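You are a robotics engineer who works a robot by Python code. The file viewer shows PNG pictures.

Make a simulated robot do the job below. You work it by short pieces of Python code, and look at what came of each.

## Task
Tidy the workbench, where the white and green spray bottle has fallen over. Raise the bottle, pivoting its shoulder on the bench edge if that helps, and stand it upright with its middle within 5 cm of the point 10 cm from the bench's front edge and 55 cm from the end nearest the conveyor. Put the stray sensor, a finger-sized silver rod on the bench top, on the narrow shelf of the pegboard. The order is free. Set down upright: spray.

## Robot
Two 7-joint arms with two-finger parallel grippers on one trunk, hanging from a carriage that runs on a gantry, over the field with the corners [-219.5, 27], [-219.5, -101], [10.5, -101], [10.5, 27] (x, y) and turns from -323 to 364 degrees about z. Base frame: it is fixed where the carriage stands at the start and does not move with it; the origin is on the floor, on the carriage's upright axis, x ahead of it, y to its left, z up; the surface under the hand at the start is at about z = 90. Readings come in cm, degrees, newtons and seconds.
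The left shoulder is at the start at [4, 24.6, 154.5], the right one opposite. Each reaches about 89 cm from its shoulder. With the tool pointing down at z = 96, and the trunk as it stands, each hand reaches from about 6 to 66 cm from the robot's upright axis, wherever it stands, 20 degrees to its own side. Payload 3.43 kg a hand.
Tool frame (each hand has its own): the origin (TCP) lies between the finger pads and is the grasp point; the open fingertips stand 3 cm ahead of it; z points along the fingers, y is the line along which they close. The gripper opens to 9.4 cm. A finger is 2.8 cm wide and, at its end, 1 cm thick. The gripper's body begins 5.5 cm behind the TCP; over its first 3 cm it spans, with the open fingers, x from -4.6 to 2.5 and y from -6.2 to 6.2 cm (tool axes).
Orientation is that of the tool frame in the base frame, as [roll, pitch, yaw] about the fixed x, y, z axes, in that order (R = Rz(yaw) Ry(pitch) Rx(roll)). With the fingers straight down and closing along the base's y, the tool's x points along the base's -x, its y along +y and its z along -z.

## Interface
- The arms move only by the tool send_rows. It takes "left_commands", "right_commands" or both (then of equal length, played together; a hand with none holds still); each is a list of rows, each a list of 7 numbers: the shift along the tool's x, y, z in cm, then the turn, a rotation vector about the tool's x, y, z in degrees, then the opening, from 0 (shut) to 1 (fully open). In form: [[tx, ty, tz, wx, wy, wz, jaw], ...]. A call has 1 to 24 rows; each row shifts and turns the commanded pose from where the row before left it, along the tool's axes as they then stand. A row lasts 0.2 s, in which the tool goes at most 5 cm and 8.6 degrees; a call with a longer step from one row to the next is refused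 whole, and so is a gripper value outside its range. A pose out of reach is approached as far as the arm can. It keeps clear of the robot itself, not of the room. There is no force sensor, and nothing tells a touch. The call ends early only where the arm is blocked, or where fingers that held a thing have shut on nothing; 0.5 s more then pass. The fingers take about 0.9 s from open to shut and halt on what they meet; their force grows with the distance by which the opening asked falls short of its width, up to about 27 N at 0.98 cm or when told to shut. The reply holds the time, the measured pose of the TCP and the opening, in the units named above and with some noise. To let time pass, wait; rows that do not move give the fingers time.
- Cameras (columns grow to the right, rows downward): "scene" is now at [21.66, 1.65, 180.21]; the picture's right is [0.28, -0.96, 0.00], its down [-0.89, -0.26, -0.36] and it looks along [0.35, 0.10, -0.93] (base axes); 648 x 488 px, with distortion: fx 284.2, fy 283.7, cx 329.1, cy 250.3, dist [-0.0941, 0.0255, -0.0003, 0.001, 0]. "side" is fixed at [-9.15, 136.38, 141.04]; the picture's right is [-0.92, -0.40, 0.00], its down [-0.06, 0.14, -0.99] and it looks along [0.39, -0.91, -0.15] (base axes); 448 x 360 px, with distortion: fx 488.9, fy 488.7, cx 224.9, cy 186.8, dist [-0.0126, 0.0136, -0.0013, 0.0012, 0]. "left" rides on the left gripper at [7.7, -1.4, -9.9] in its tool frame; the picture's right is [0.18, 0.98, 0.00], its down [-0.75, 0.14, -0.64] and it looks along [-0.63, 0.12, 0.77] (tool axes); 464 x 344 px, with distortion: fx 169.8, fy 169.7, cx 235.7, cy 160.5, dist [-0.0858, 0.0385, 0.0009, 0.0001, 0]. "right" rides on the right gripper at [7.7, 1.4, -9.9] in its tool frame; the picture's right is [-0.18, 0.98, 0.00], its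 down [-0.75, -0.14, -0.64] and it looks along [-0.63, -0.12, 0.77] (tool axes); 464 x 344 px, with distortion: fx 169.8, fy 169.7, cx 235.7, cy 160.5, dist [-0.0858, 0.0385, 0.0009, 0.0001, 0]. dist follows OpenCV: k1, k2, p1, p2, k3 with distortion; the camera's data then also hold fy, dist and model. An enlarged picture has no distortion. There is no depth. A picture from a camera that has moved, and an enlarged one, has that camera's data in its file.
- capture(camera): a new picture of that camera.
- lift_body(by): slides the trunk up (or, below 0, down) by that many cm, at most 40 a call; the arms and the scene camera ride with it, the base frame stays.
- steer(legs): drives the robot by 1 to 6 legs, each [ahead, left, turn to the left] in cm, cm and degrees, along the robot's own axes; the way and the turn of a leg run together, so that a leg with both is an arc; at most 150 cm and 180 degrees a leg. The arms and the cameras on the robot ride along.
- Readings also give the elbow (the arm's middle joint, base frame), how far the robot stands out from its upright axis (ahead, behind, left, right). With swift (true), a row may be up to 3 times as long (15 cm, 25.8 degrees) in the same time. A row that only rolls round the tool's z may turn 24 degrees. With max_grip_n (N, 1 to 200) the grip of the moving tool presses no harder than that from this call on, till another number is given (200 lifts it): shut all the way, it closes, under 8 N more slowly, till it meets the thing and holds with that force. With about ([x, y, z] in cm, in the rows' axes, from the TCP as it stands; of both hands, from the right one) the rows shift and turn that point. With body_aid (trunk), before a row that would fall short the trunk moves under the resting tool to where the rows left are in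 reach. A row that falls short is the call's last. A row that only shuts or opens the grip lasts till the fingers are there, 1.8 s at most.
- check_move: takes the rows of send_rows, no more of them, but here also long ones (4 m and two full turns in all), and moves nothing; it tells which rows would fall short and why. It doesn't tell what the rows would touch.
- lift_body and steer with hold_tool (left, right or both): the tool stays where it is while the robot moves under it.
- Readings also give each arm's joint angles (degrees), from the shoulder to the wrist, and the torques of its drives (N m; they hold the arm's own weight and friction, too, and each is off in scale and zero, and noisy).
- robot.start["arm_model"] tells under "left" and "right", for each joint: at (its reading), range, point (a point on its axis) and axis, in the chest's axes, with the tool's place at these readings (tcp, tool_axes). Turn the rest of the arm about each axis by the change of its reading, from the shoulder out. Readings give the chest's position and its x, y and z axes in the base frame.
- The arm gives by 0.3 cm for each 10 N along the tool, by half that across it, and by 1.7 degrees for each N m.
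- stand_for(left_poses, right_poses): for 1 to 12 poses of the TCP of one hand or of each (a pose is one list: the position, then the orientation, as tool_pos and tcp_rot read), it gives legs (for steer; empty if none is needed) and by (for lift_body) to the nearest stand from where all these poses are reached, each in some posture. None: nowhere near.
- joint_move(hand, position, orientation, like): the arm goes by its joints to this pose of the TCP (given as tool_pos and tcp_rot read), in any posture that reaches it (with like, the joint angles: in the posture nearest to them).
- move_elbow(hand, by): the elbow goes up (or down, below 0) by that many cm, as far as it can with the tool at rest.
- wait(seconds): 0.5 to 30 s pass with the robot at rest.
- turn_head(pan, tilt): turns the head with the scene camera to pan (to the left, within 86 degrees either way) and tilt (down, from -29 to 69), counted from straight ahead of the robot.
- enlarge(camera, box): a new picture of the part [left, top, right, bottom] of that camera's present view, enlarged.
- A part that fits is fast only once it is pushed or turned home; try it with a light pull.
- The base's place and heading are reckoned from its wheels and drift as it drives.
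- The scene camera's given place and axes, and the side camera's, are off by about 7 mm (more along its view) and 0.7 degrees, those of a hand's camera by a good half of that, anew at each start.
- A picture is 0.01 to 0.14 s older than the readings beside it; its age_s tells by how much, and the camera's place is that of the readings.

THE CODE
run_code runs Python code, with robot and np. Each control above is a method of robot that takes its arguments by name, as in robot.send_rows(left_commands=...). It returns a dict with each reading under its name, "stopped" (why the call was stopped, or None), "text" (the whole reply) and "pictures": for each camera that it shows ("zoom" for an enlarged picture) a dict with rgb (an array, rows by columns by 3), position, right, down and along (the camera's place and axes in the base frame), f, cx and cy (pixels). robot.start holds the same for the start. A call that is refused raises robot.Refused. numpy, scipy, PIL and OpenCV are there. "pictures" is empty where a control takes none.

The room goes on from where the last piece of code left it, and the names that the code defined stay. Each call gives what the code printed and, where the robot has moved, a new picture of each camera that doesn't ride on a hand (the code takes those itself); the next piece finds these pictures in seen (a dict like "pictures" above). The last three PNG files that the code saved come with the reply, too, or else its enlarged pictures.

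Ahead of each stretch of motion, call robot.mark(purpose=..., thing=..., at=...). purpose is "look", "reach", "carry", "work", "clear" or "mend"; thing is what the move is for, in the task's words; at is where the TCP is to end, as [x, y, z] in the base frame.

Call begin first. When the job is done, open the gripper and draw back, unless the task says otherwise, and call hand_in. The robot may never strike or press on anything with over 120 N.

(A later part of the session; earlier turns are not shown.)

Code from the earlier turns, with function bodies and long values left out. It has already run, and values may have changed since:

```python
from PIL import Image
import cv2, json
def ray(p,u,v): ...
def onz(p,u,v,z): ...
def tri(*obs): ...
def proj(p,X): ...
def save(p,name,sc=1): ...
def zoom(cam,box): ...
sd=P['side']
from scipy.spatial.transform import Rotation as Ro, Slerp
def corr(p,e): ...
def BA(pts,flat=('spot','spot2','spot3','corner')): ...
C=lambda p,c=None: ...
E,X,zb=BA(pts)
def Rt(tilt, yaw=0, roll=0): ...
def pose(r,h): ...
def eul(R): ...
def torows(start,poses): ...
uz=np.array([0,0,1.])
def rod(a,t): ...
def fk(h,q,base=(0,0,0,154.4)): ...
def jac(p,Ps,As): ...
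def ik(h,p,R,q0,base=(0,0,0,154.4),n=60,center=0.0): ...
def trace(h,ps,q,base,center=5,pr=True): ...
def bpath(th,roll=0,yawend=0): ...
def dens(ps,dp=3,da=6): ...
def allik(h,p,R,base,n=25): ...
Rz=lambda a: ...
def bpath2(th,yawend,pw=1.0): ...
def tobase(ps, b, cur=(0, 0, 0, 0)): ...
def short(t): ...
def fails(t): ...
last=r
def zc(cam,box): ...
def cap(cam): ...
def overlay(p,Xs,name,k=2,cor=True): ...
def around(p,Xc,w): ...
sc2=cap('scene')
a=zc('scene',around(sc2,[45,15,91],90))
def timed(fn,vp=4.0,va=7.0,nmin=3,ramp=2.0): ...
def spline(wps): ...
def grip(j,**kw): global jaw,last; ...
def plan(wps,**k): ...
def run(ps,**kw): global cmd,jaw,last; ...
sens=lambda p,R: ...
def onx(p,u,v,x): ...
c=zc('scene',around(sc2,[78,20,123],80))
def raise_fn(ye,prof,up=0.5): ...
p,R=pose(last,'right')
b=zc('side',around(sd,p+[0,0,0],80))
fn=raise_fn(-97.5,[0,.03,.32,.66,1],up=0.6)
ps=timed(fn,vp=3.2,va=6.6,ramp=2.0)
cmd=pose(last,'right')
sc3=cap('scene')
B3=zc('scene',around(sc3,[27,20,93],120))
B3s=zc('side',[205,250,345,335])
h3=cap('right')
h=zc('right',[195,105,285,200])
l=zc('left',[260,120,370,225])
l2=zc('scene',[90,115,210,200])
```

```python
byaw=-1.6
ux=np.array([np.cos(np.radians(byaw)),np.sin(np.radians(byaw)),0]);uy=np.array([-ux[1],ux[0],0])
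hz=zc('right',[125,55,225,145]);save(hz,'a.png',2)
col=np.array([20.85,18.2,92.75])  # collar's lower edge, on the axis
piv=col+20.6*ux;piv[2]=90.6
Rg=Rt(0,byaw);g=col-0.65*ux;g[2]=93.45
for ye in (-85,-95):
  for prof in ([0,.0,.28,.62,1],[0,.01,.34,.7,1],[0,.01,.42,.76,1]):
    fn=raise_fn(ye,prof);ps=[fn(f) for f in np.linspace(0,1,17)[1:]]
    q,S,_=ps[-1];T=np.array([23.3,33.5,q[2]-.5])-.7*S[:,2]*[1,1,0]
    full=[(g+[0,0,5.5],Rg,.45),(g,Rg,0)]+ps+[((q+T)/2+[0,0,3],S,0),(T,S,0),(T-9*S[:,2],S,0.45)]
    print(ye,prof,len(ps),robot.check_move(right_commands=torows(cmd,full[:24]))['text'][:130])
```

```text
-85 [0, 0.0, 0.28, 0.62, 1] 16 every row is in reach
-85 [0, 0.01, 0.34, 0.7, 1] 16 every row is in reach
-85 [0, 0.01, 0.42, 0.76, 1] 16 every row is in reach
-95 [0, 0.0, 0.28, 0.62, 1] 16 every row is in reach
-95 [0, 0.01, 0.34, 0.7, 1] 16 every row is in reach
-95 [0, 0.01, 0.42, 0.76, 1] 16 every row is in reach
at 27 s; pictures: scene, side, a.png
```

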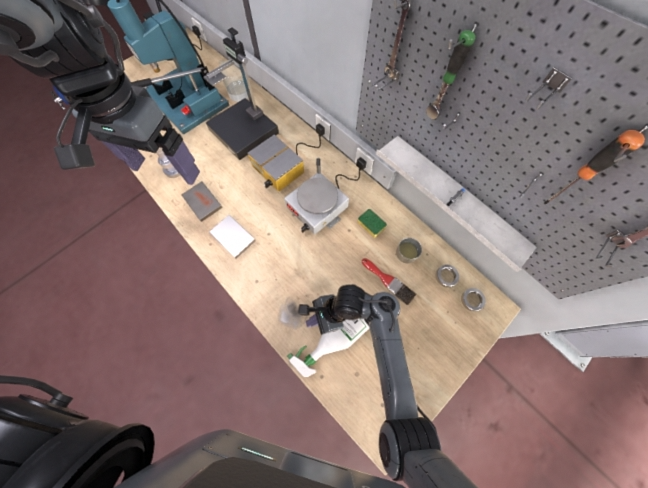

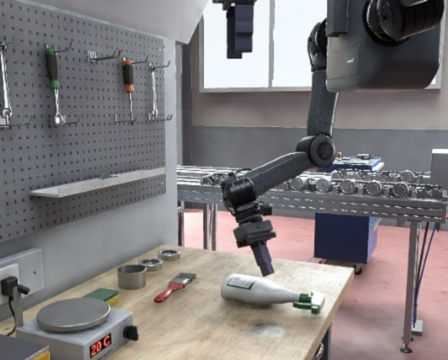

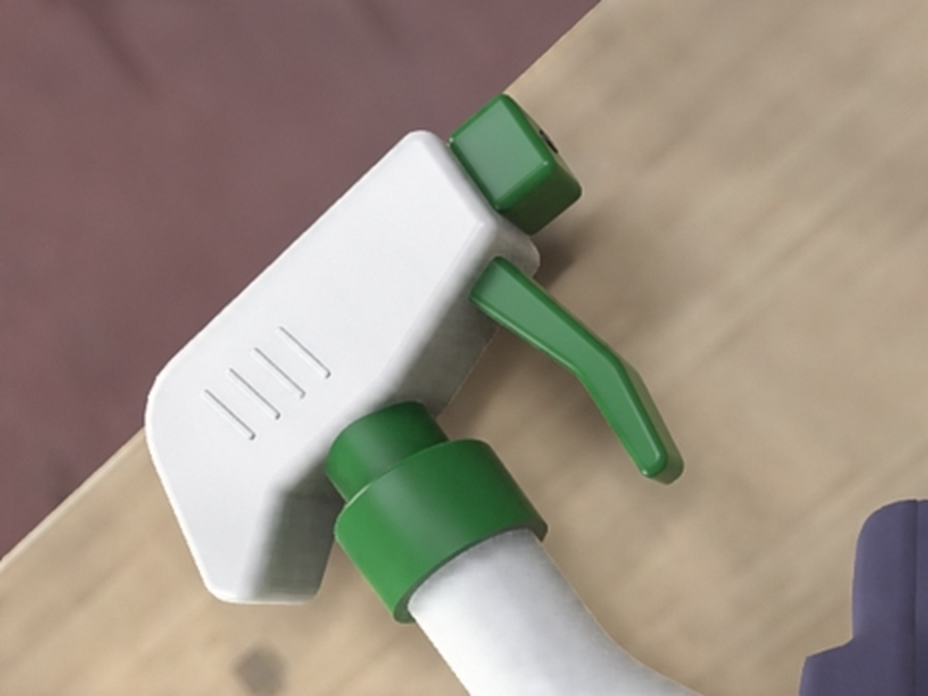

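```python
g=col.copy();g[2]=93.45
robot.mark(purpose='mend',thing='spray bottle',at=[float(a) for a in g])
run(plan([((cmd[0]+g)/2*[1,1,0]+[0,0,101.8],Slerp([0,1],Ro.from_matrix([cmd[1],Rg]))(.5).as_matrix(),.4),(g+[0,0,5.2],Rg,.45)]))
p,R=pose(last,'right')
h1z=zc('right',[170,35,310,140]);overlay(h1z,[col+1.63*uy,col-1.63*uy]+[g+Rg@np.array([a,b_,c_]) for a in (1.4,-1.4) for b_ in (-3.7,-2.1,2.1,3.7) for c_ in (0.1,)],'a.png')
b=zc('side',around(sd,p+[0,0,-3],80));overlay(b,[col+1.63*uy,col+1.63*uz]+[p+R@np.array(t) for t in [(1.4,3.1,3),(-1.4,3.1,3)]],'b.png',2)
```

```text
8 rows; stopped None pos [20.85, 18.03, 98.61] want [20.85 18.2  98.65] rot [-180.0, 0.1, 178.3] want [180.    0.  178.4] w 4.18 q [7.6, 6.5, -66.4, 82.1, -41.9, -75.7, 139.7] tq [4.06, -6.69, 2.75, 7.32, 0.09, -0.03, 0.21] chest [6.91, 2.92, 161.24]
at 29 s; pictures: scene, side, a.png, b.png
```

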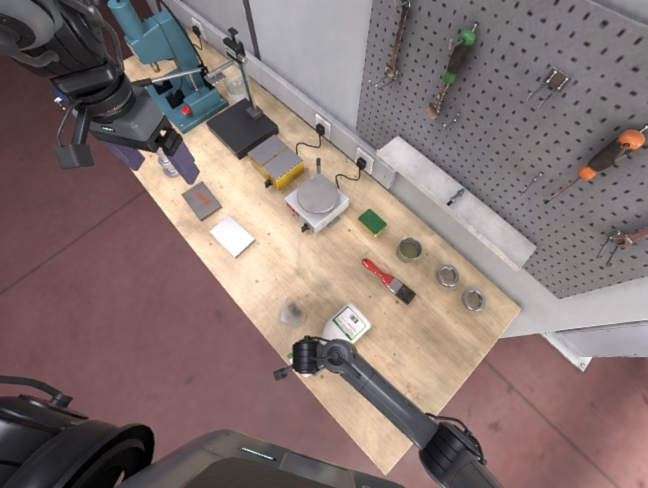

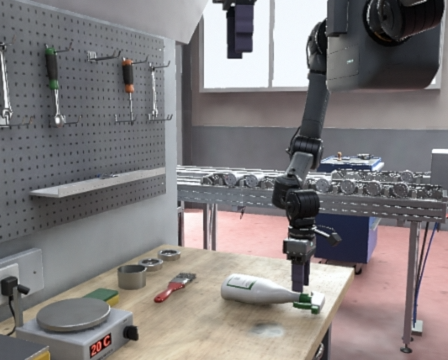

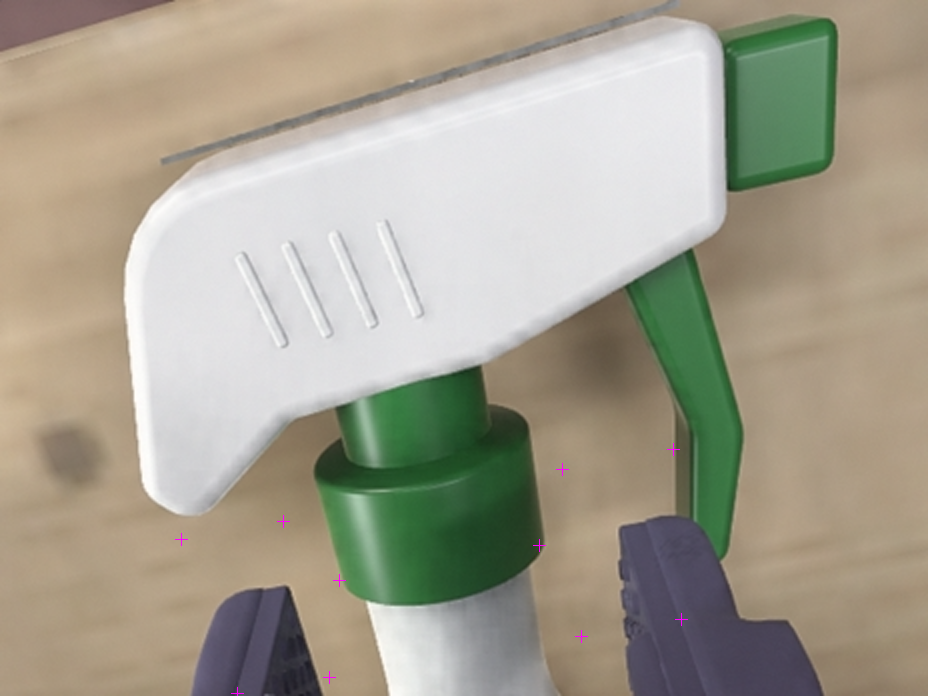

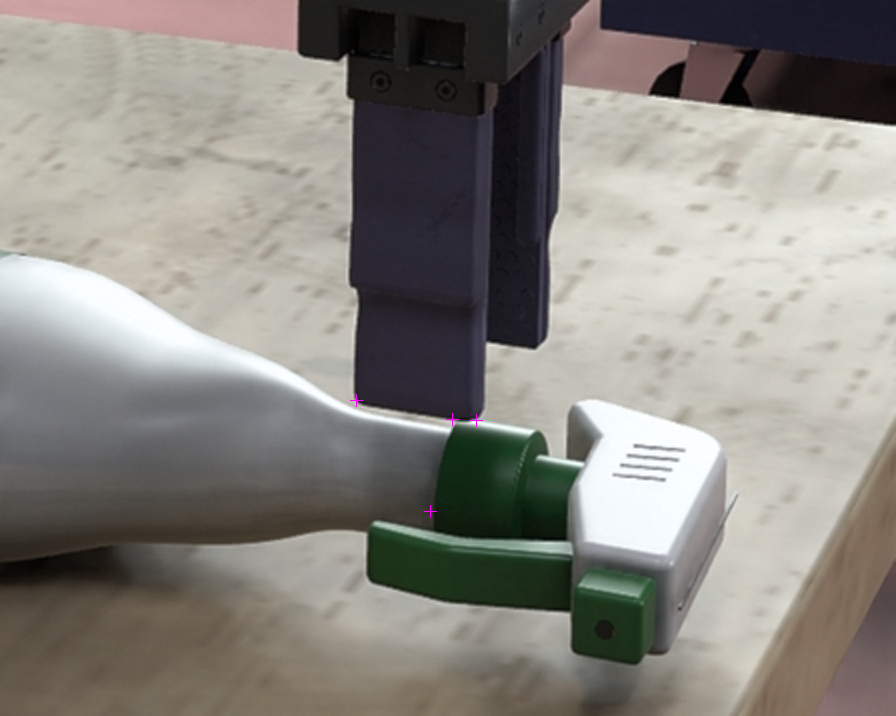

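```python
for t,uv in [((1.4,-2.09,3),(288,587)),((1.4,2.09,3),(620,526))]:
    print(proj(C(h1z),p+R@np.array(t))*2,uv,R.T@(onz(C(h1z),uv[0]/2,uv[1]/2,p[2]-3)-p))
print(onz(C(h1z),340/2,585/2,92.75),onz(C(h1z),543/2,548/2,92.75))
```

```text
[252.65 594.53] (288, 587) [ 1.42 -1.59  3.  ]
[564.15 540.2 ] (620, 526) [1.46 2.81 3.  ]
[20.89 16.57 92.75] [20.96 19.89 92.75]
at 29 s; pictures: none, as the robot has not moved
```

```python
col=np.array([20.85,17.65,92.75]);piv=col+20.6*ux;piv[2]=90.6
g=np.array([20.8,17.72,93.5])
run(plan([(g+[0,0,4.0],Rg,.45),(g,Rg,.45)],vp=1.8))
h1z=zc('right',[160,40,320,170]);save(h1z,'a.png',2)
p,R=pose(last,'right')
b=zc('side',around(sd,p+[0,0,0],80));save(b,'b.png',2)
```

```text
5 rows; stopped None pos [20.79, 17.61, 93.44] want [20.8  17.72 93.5 ] rot [-180.0, 0.1, 178.1] want [180.    0.  178.4] w 4.18 q [12.3, 5.6, -75.2, 71.5, -33.7, -65.6, 138.6] tq [5.37, -6.61, 2.87, 6.88, 0.16, 0.13, 0.14] chest [6.91, 2.92, 161.24]
at 30 s; pictures: scene, side, a.png, b.png
```

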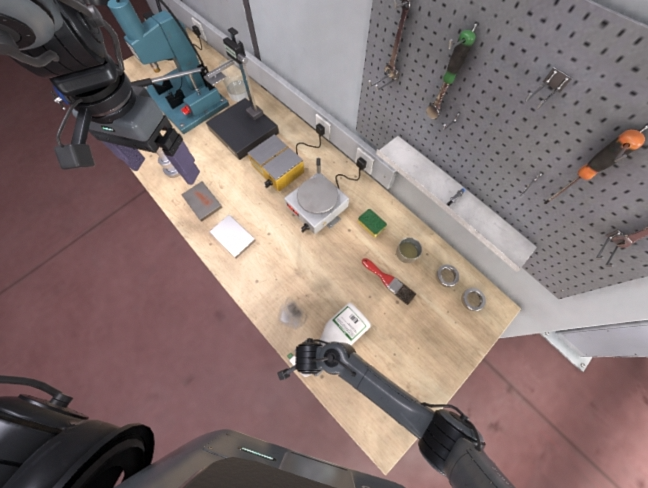

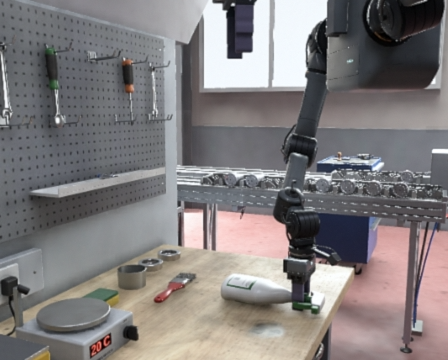

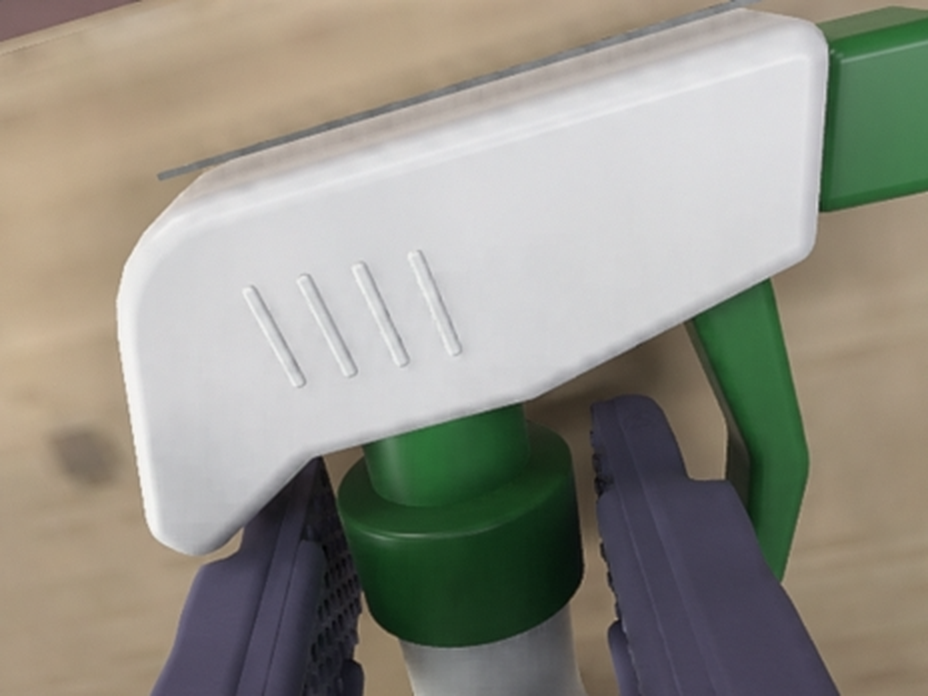

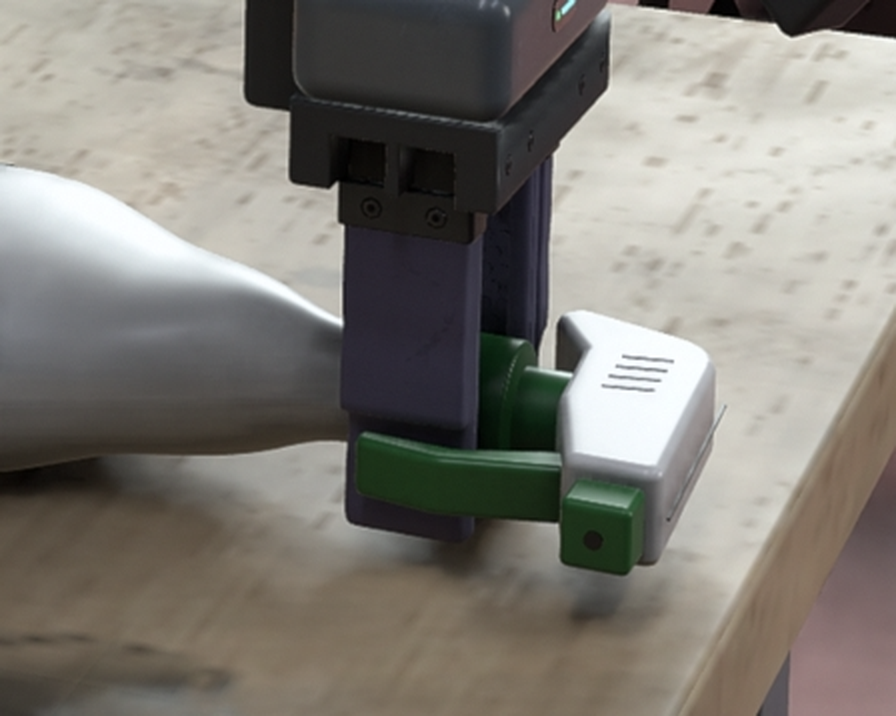

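```python
grip(0,max_grip_n=200)
HG=zc('right',[160,40,320,170]);Gb=pose(last,'right');tq0=np.array(last['right_joint torques'])
fn=raise_fn(-90,[0,.0,.3,.66,1],up=0.6)
run([fn(.01),fn(.025),fn(.04)])
print(np.array(last['right_joint torques'])-tq0)
h=zc('right',[160,40,320,170])
Image.fromarray(np.hstack([HG['rgb'],h['rgb']])).resize((1392,522)).save('a.png')
b2=zc('side',around(sd,p+[0,0,0],80));save(b2,'b.png',2)
b3=zc('side',[205,250,345,335]);save(b3,'c.png',3)
```

```text
grip None 3.45 [20.78, 17.62, 93.44] [-180.0, 0.1, 178.1] [5.01, -6.48, 3.04, 6.69, 0.06, 0.05, 0.13]
3 rows; stopped None pos [21.04, 17.71, 94.72] want [21.02 17.71 94.82] rot [180.0, -3.5, 178.2] want [180.    -3.61 178.4 ] w 3.48 q [10.1, 6.3, -69.0, 73.9, -39.5, -65.9, 138.3] tq [4.95, -6.73, 2.86, 7.92, -0.18, 0.11, 0.13] chest [6.92, 2.91, 161.23]
[-0.06 -0.25 -0.18  1.23 -0.24  0.06  0.  ]
at 32 s; pictures: scene, side, a.png, b.png, c.png
```

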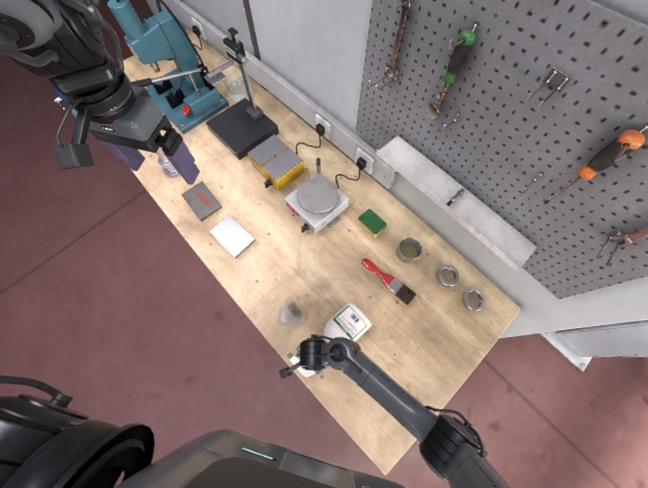

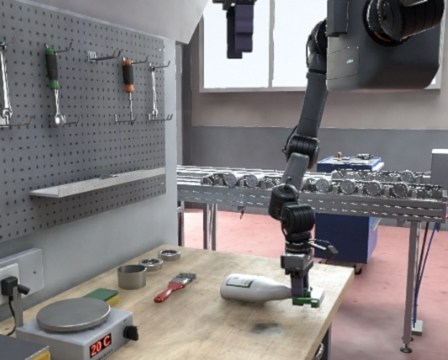

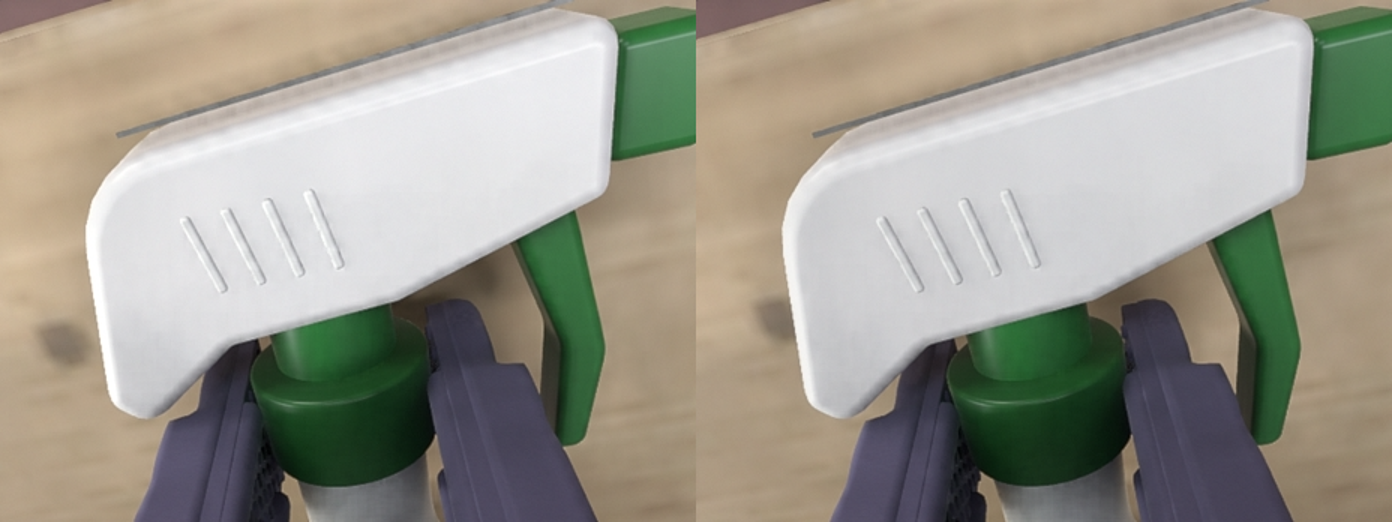

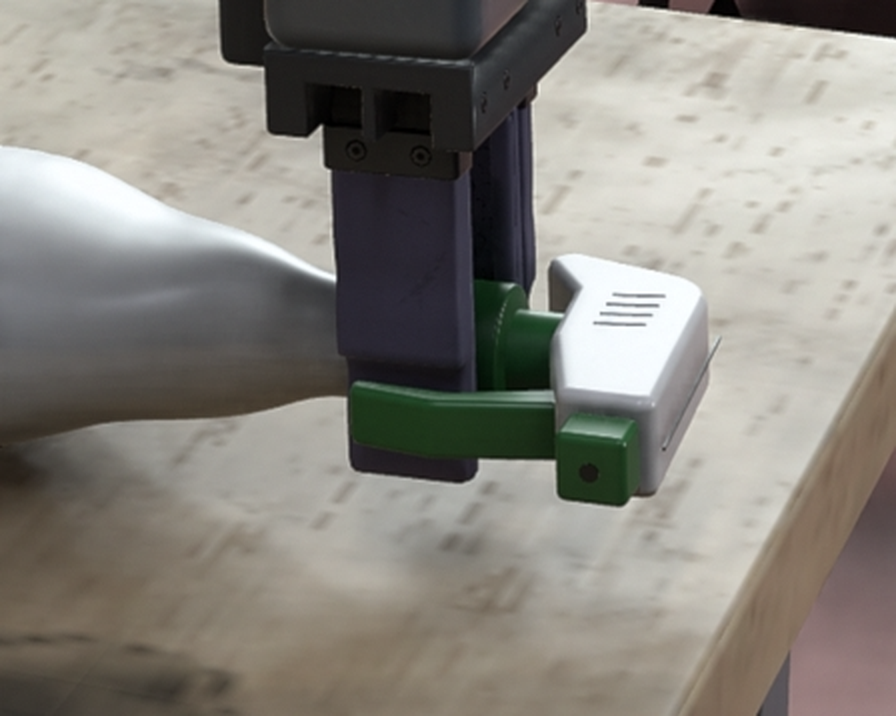

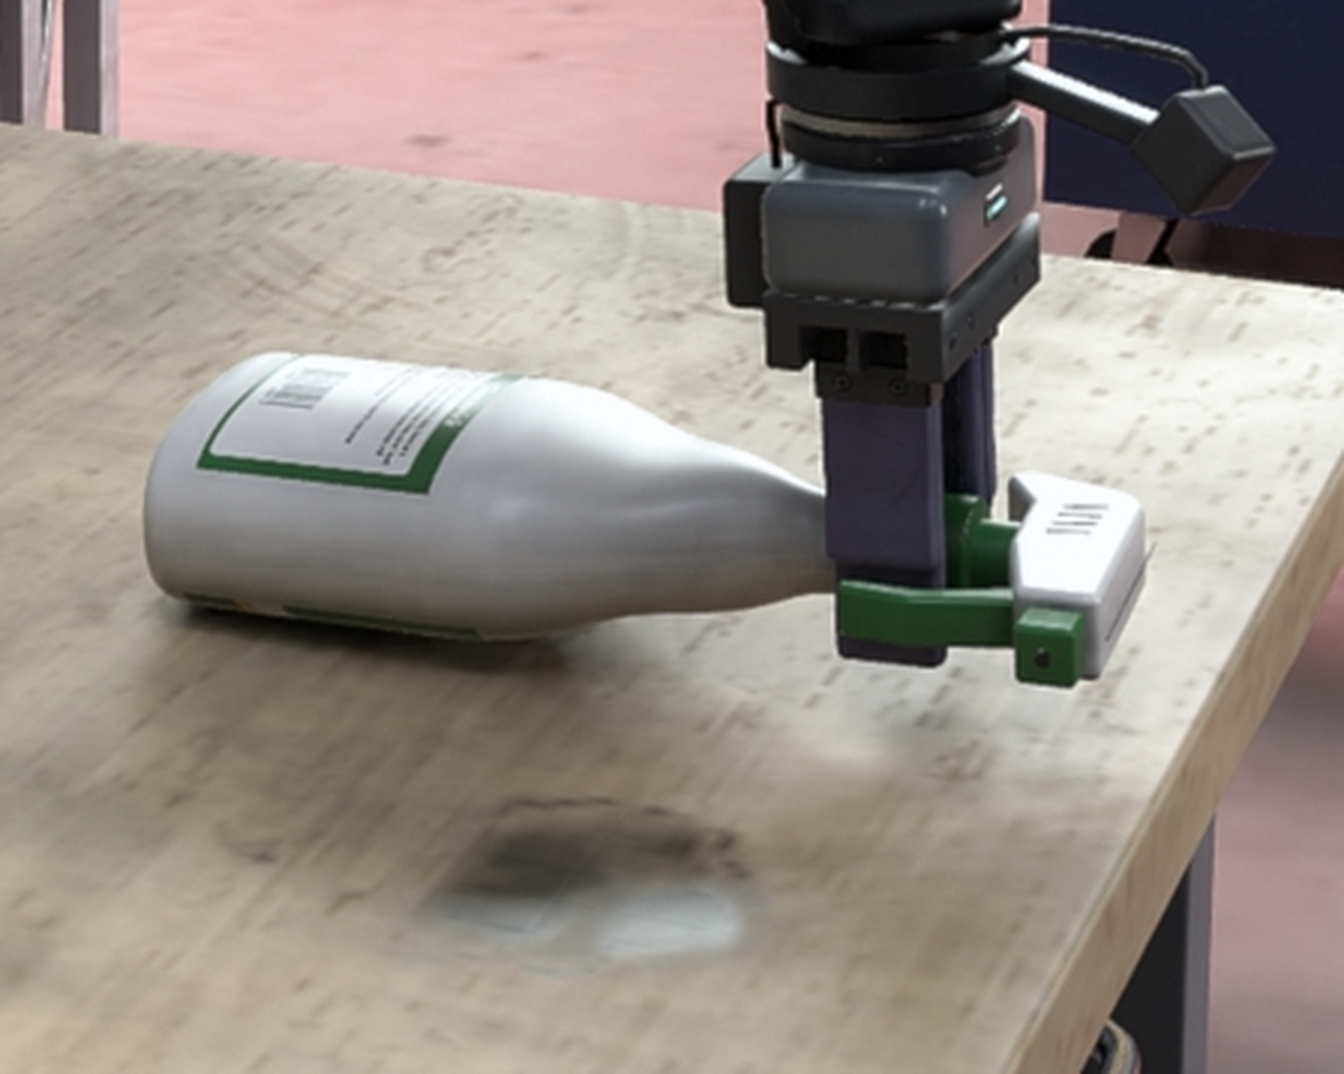

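```python
def slip(h):
    g0=cv2.cvtColor(HG['rgb'],cv2.COLOR_RGB2GRAY);g1=cv2.cvtColor(h['rgb'],cv2.COLOR_RGB2GRAY);o=[]
    for x0,y0,x1,y1 in [(115,115,240,200),(380,80,440,150)]:
        m=cv2.matchTemplate(g1,g0[y0:y1,x0:x1],cv2.TM_CCOEFF_NORMED);_,v,_,l=cv2.minMaxLoc(m);o.append((l[0]-x0,l[1]-y0,round(v,2)))
    return o
def seg(f0,f1,**k): return timed(lambda a:fn(f0+(f1-f0)*a),**k)
print(robot.check_move(right_commands=torows(cmd,seg(.04,1,va=7)))['text'])
robot.mark(purpose='carry',thing='spray bottle',at=[float(a) for a in fn(1)[0]])
run(seg(.04,.2,vp=1.2,va=3.2,ramp=1.5))
h=zc('right',[160,40,320,170]);print(slip(h))
Image.fromarray(np.hstack([HG['rgb'],h['rgb']])).resize((1392,522)).save('a.png')
b3=zc('side',[195,230,345,335]);save(b3,'c.png',3)
```

```text
every row is in reach
8 rows; stopped None pos [23.18, 21.44, 99.74] want [23.24 21.52 99.88] rot [-179.6, -18.1, 166.2] want [180.   -18.06 166.49] w 3.24 q [4.8, -1.9, -41.0, 73.0, -63.1, -67.7, 146.4] tq [7.57, -7.2, 1.14, 7.93, -0.21, 0.46, -0.07] chest [6.89, 2.92, 161.28]
[(1, -4, 0.72), (-4, -3, 0.94)]
at 34 s; pictures: scene, side, a.png, c.png
```

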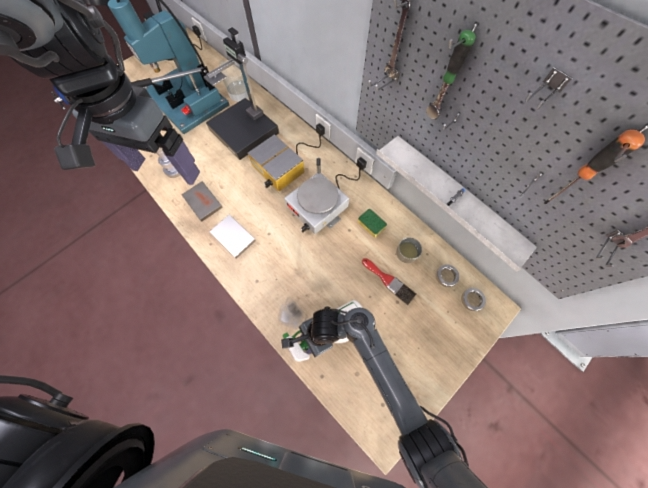

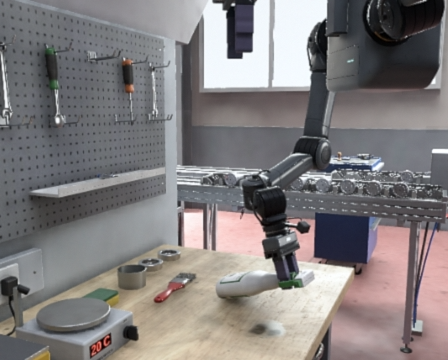

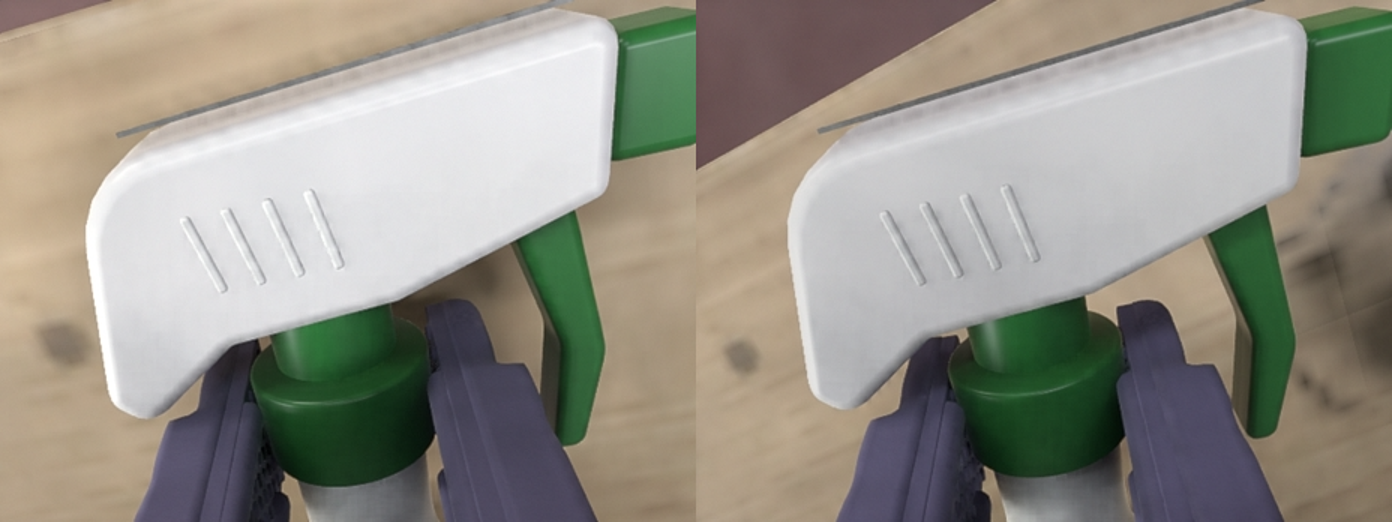

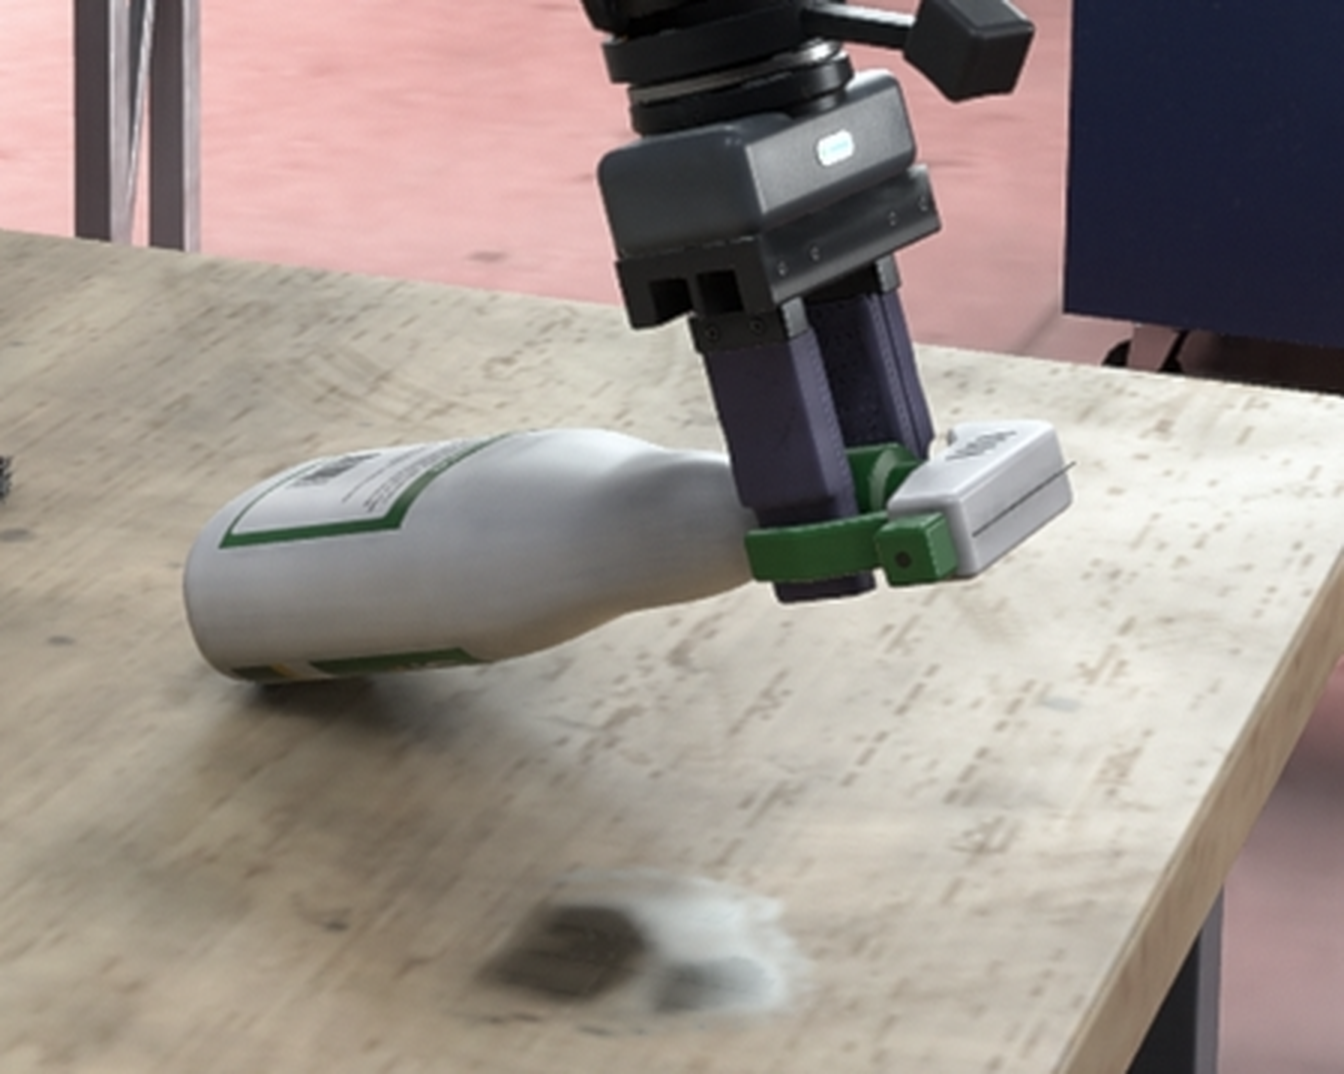

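```python
HG0=HG;HG=h
run(seg(.2,.42,vp=1.5,va=4.0,ramp=1.5))
h=zc('right',[160,40,320,170]);print(slip(h))
Image.fromarray(np.hstack([HG['rgb'],h['rgb']])).resize((1392,522)).save('a.png')
b3=zc('side',[185,210,345,335]);save(b3,'c.png',3)
```

```text
11 rows; stopped None pos [30.71, 27.13, 105.79] want [ 30.77  26.91 105.83] rot [-179.7, -37.9, 137.3] want [180.   -37.93 137.62] w 3.24 q [4.5, -11.2, -10.8, 71.7, -75.0, -61.3, 157.6] tq [9.54, -8.37, -0.87, 7.76, -0.5, 1.28, -0.09] chest [6.84, 2.83, 161.34]
[(0, 1, 0.68), (-262, 157, 0.79)]
at 37 s; pictures: scene, side, a.png, c.png
```

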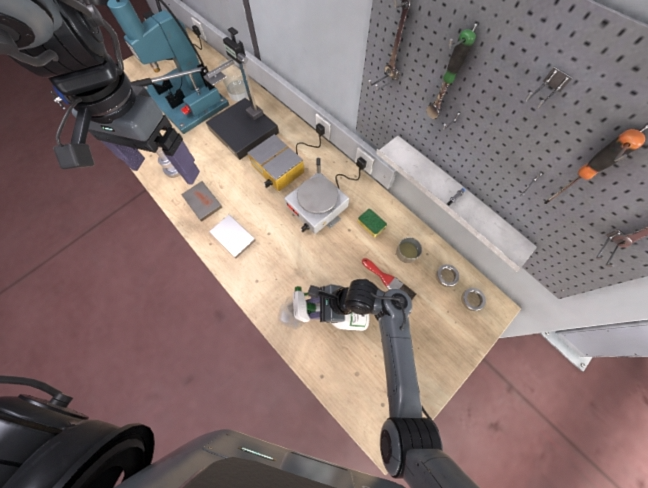

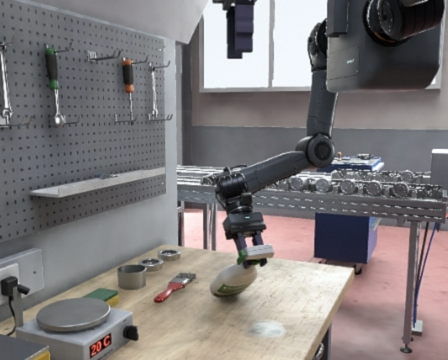

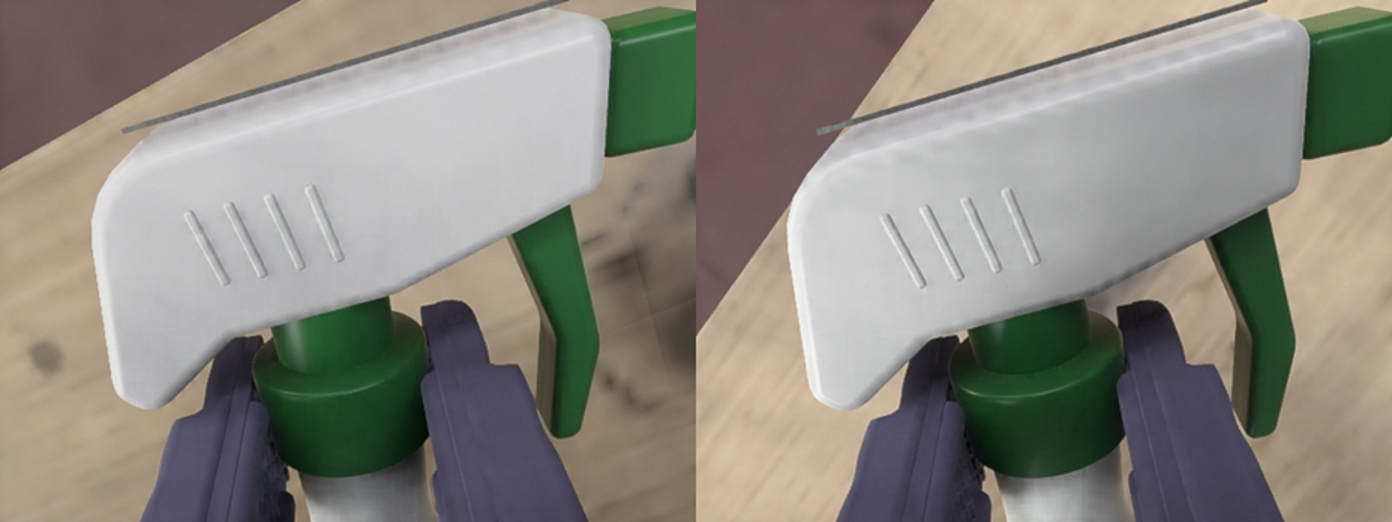

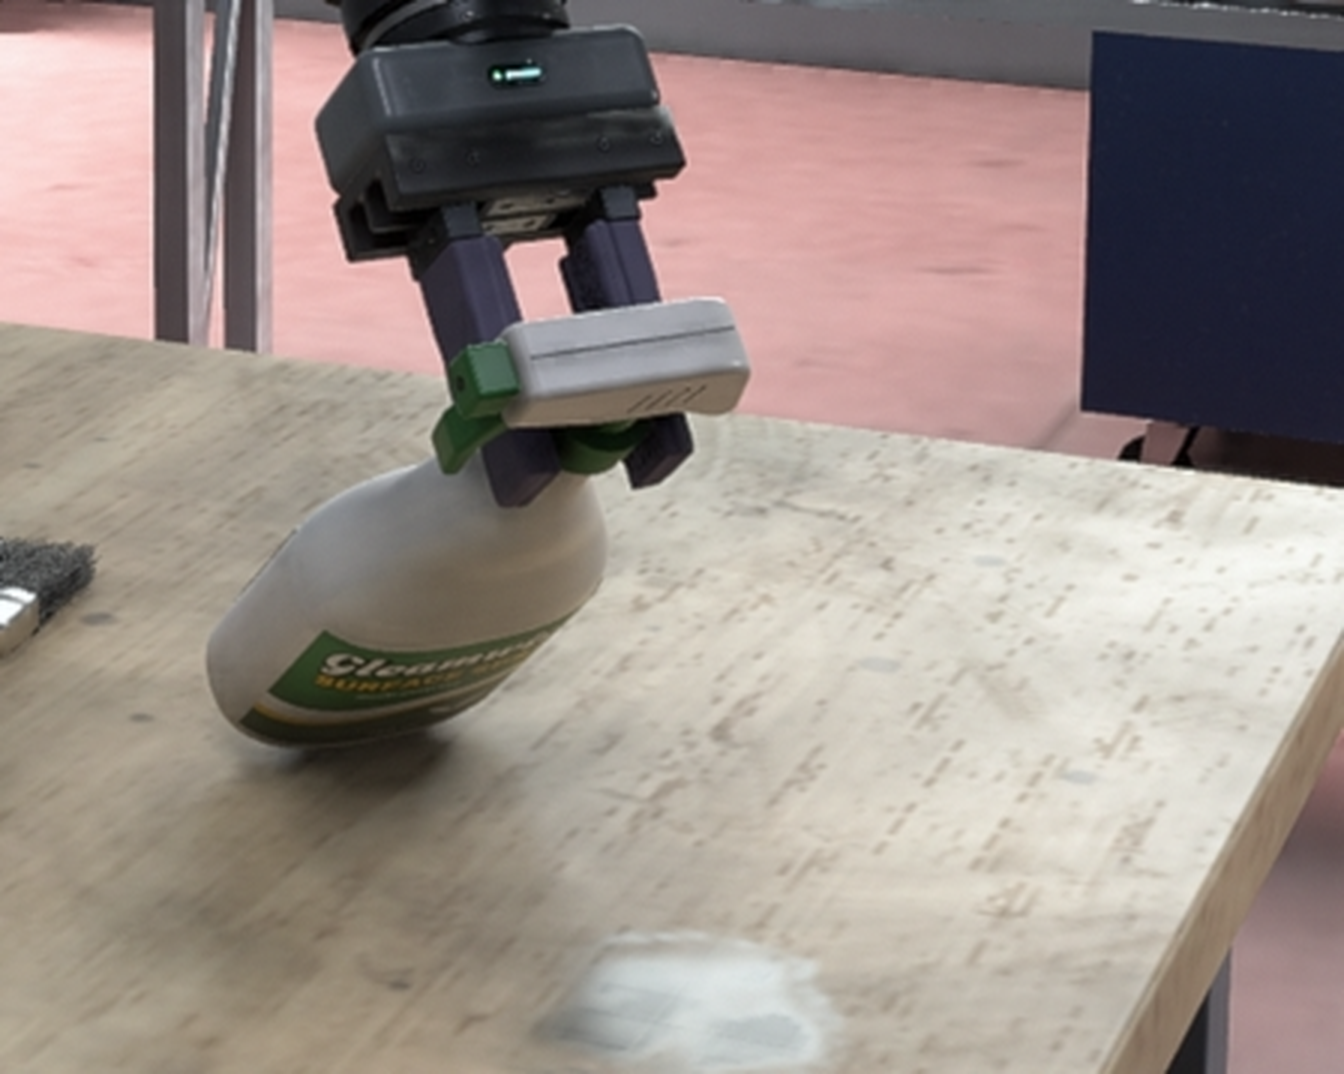

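```python
run(seg(.42,1,vp=1.8,va=4.6,ramp=2))
h=zc('right',[160,40,320,170]);print(slip(h))
Image.fromarray(np.hstack([HG['rgb'],h['rgb']])).resize((1392,522)).save('a.png')
p,R=pose(last,'right')
U=zc('side',around(sd,p+[0,0,-8],170));save(U,'b.png',3)
Uc=zc('scene',around(sc2,p+[0,0,-8],100));save(Uc,'c.png',2)
```

```text
18 rows; stopped None pos [41.31, 14.11, 111.79] want [ 41.43  14.07 111.84] rot [-40.9, -89.6, -50.9] want [  0.  -89.7 -91.6] w 3.24 q [-15.4, -0.7, 12.9, 80.1, -72.9, 10.9, 157.1] tq [4.77, -1.33, 0.33, 8.86, -1.72, 2.62, 0.13] chest [6.83, 2.84, 161.38]
[(1, 14, 0.52), (8, 10, 0.81)]
at 41 s; pictures: scene, side, a.png, b.png, c.png
```

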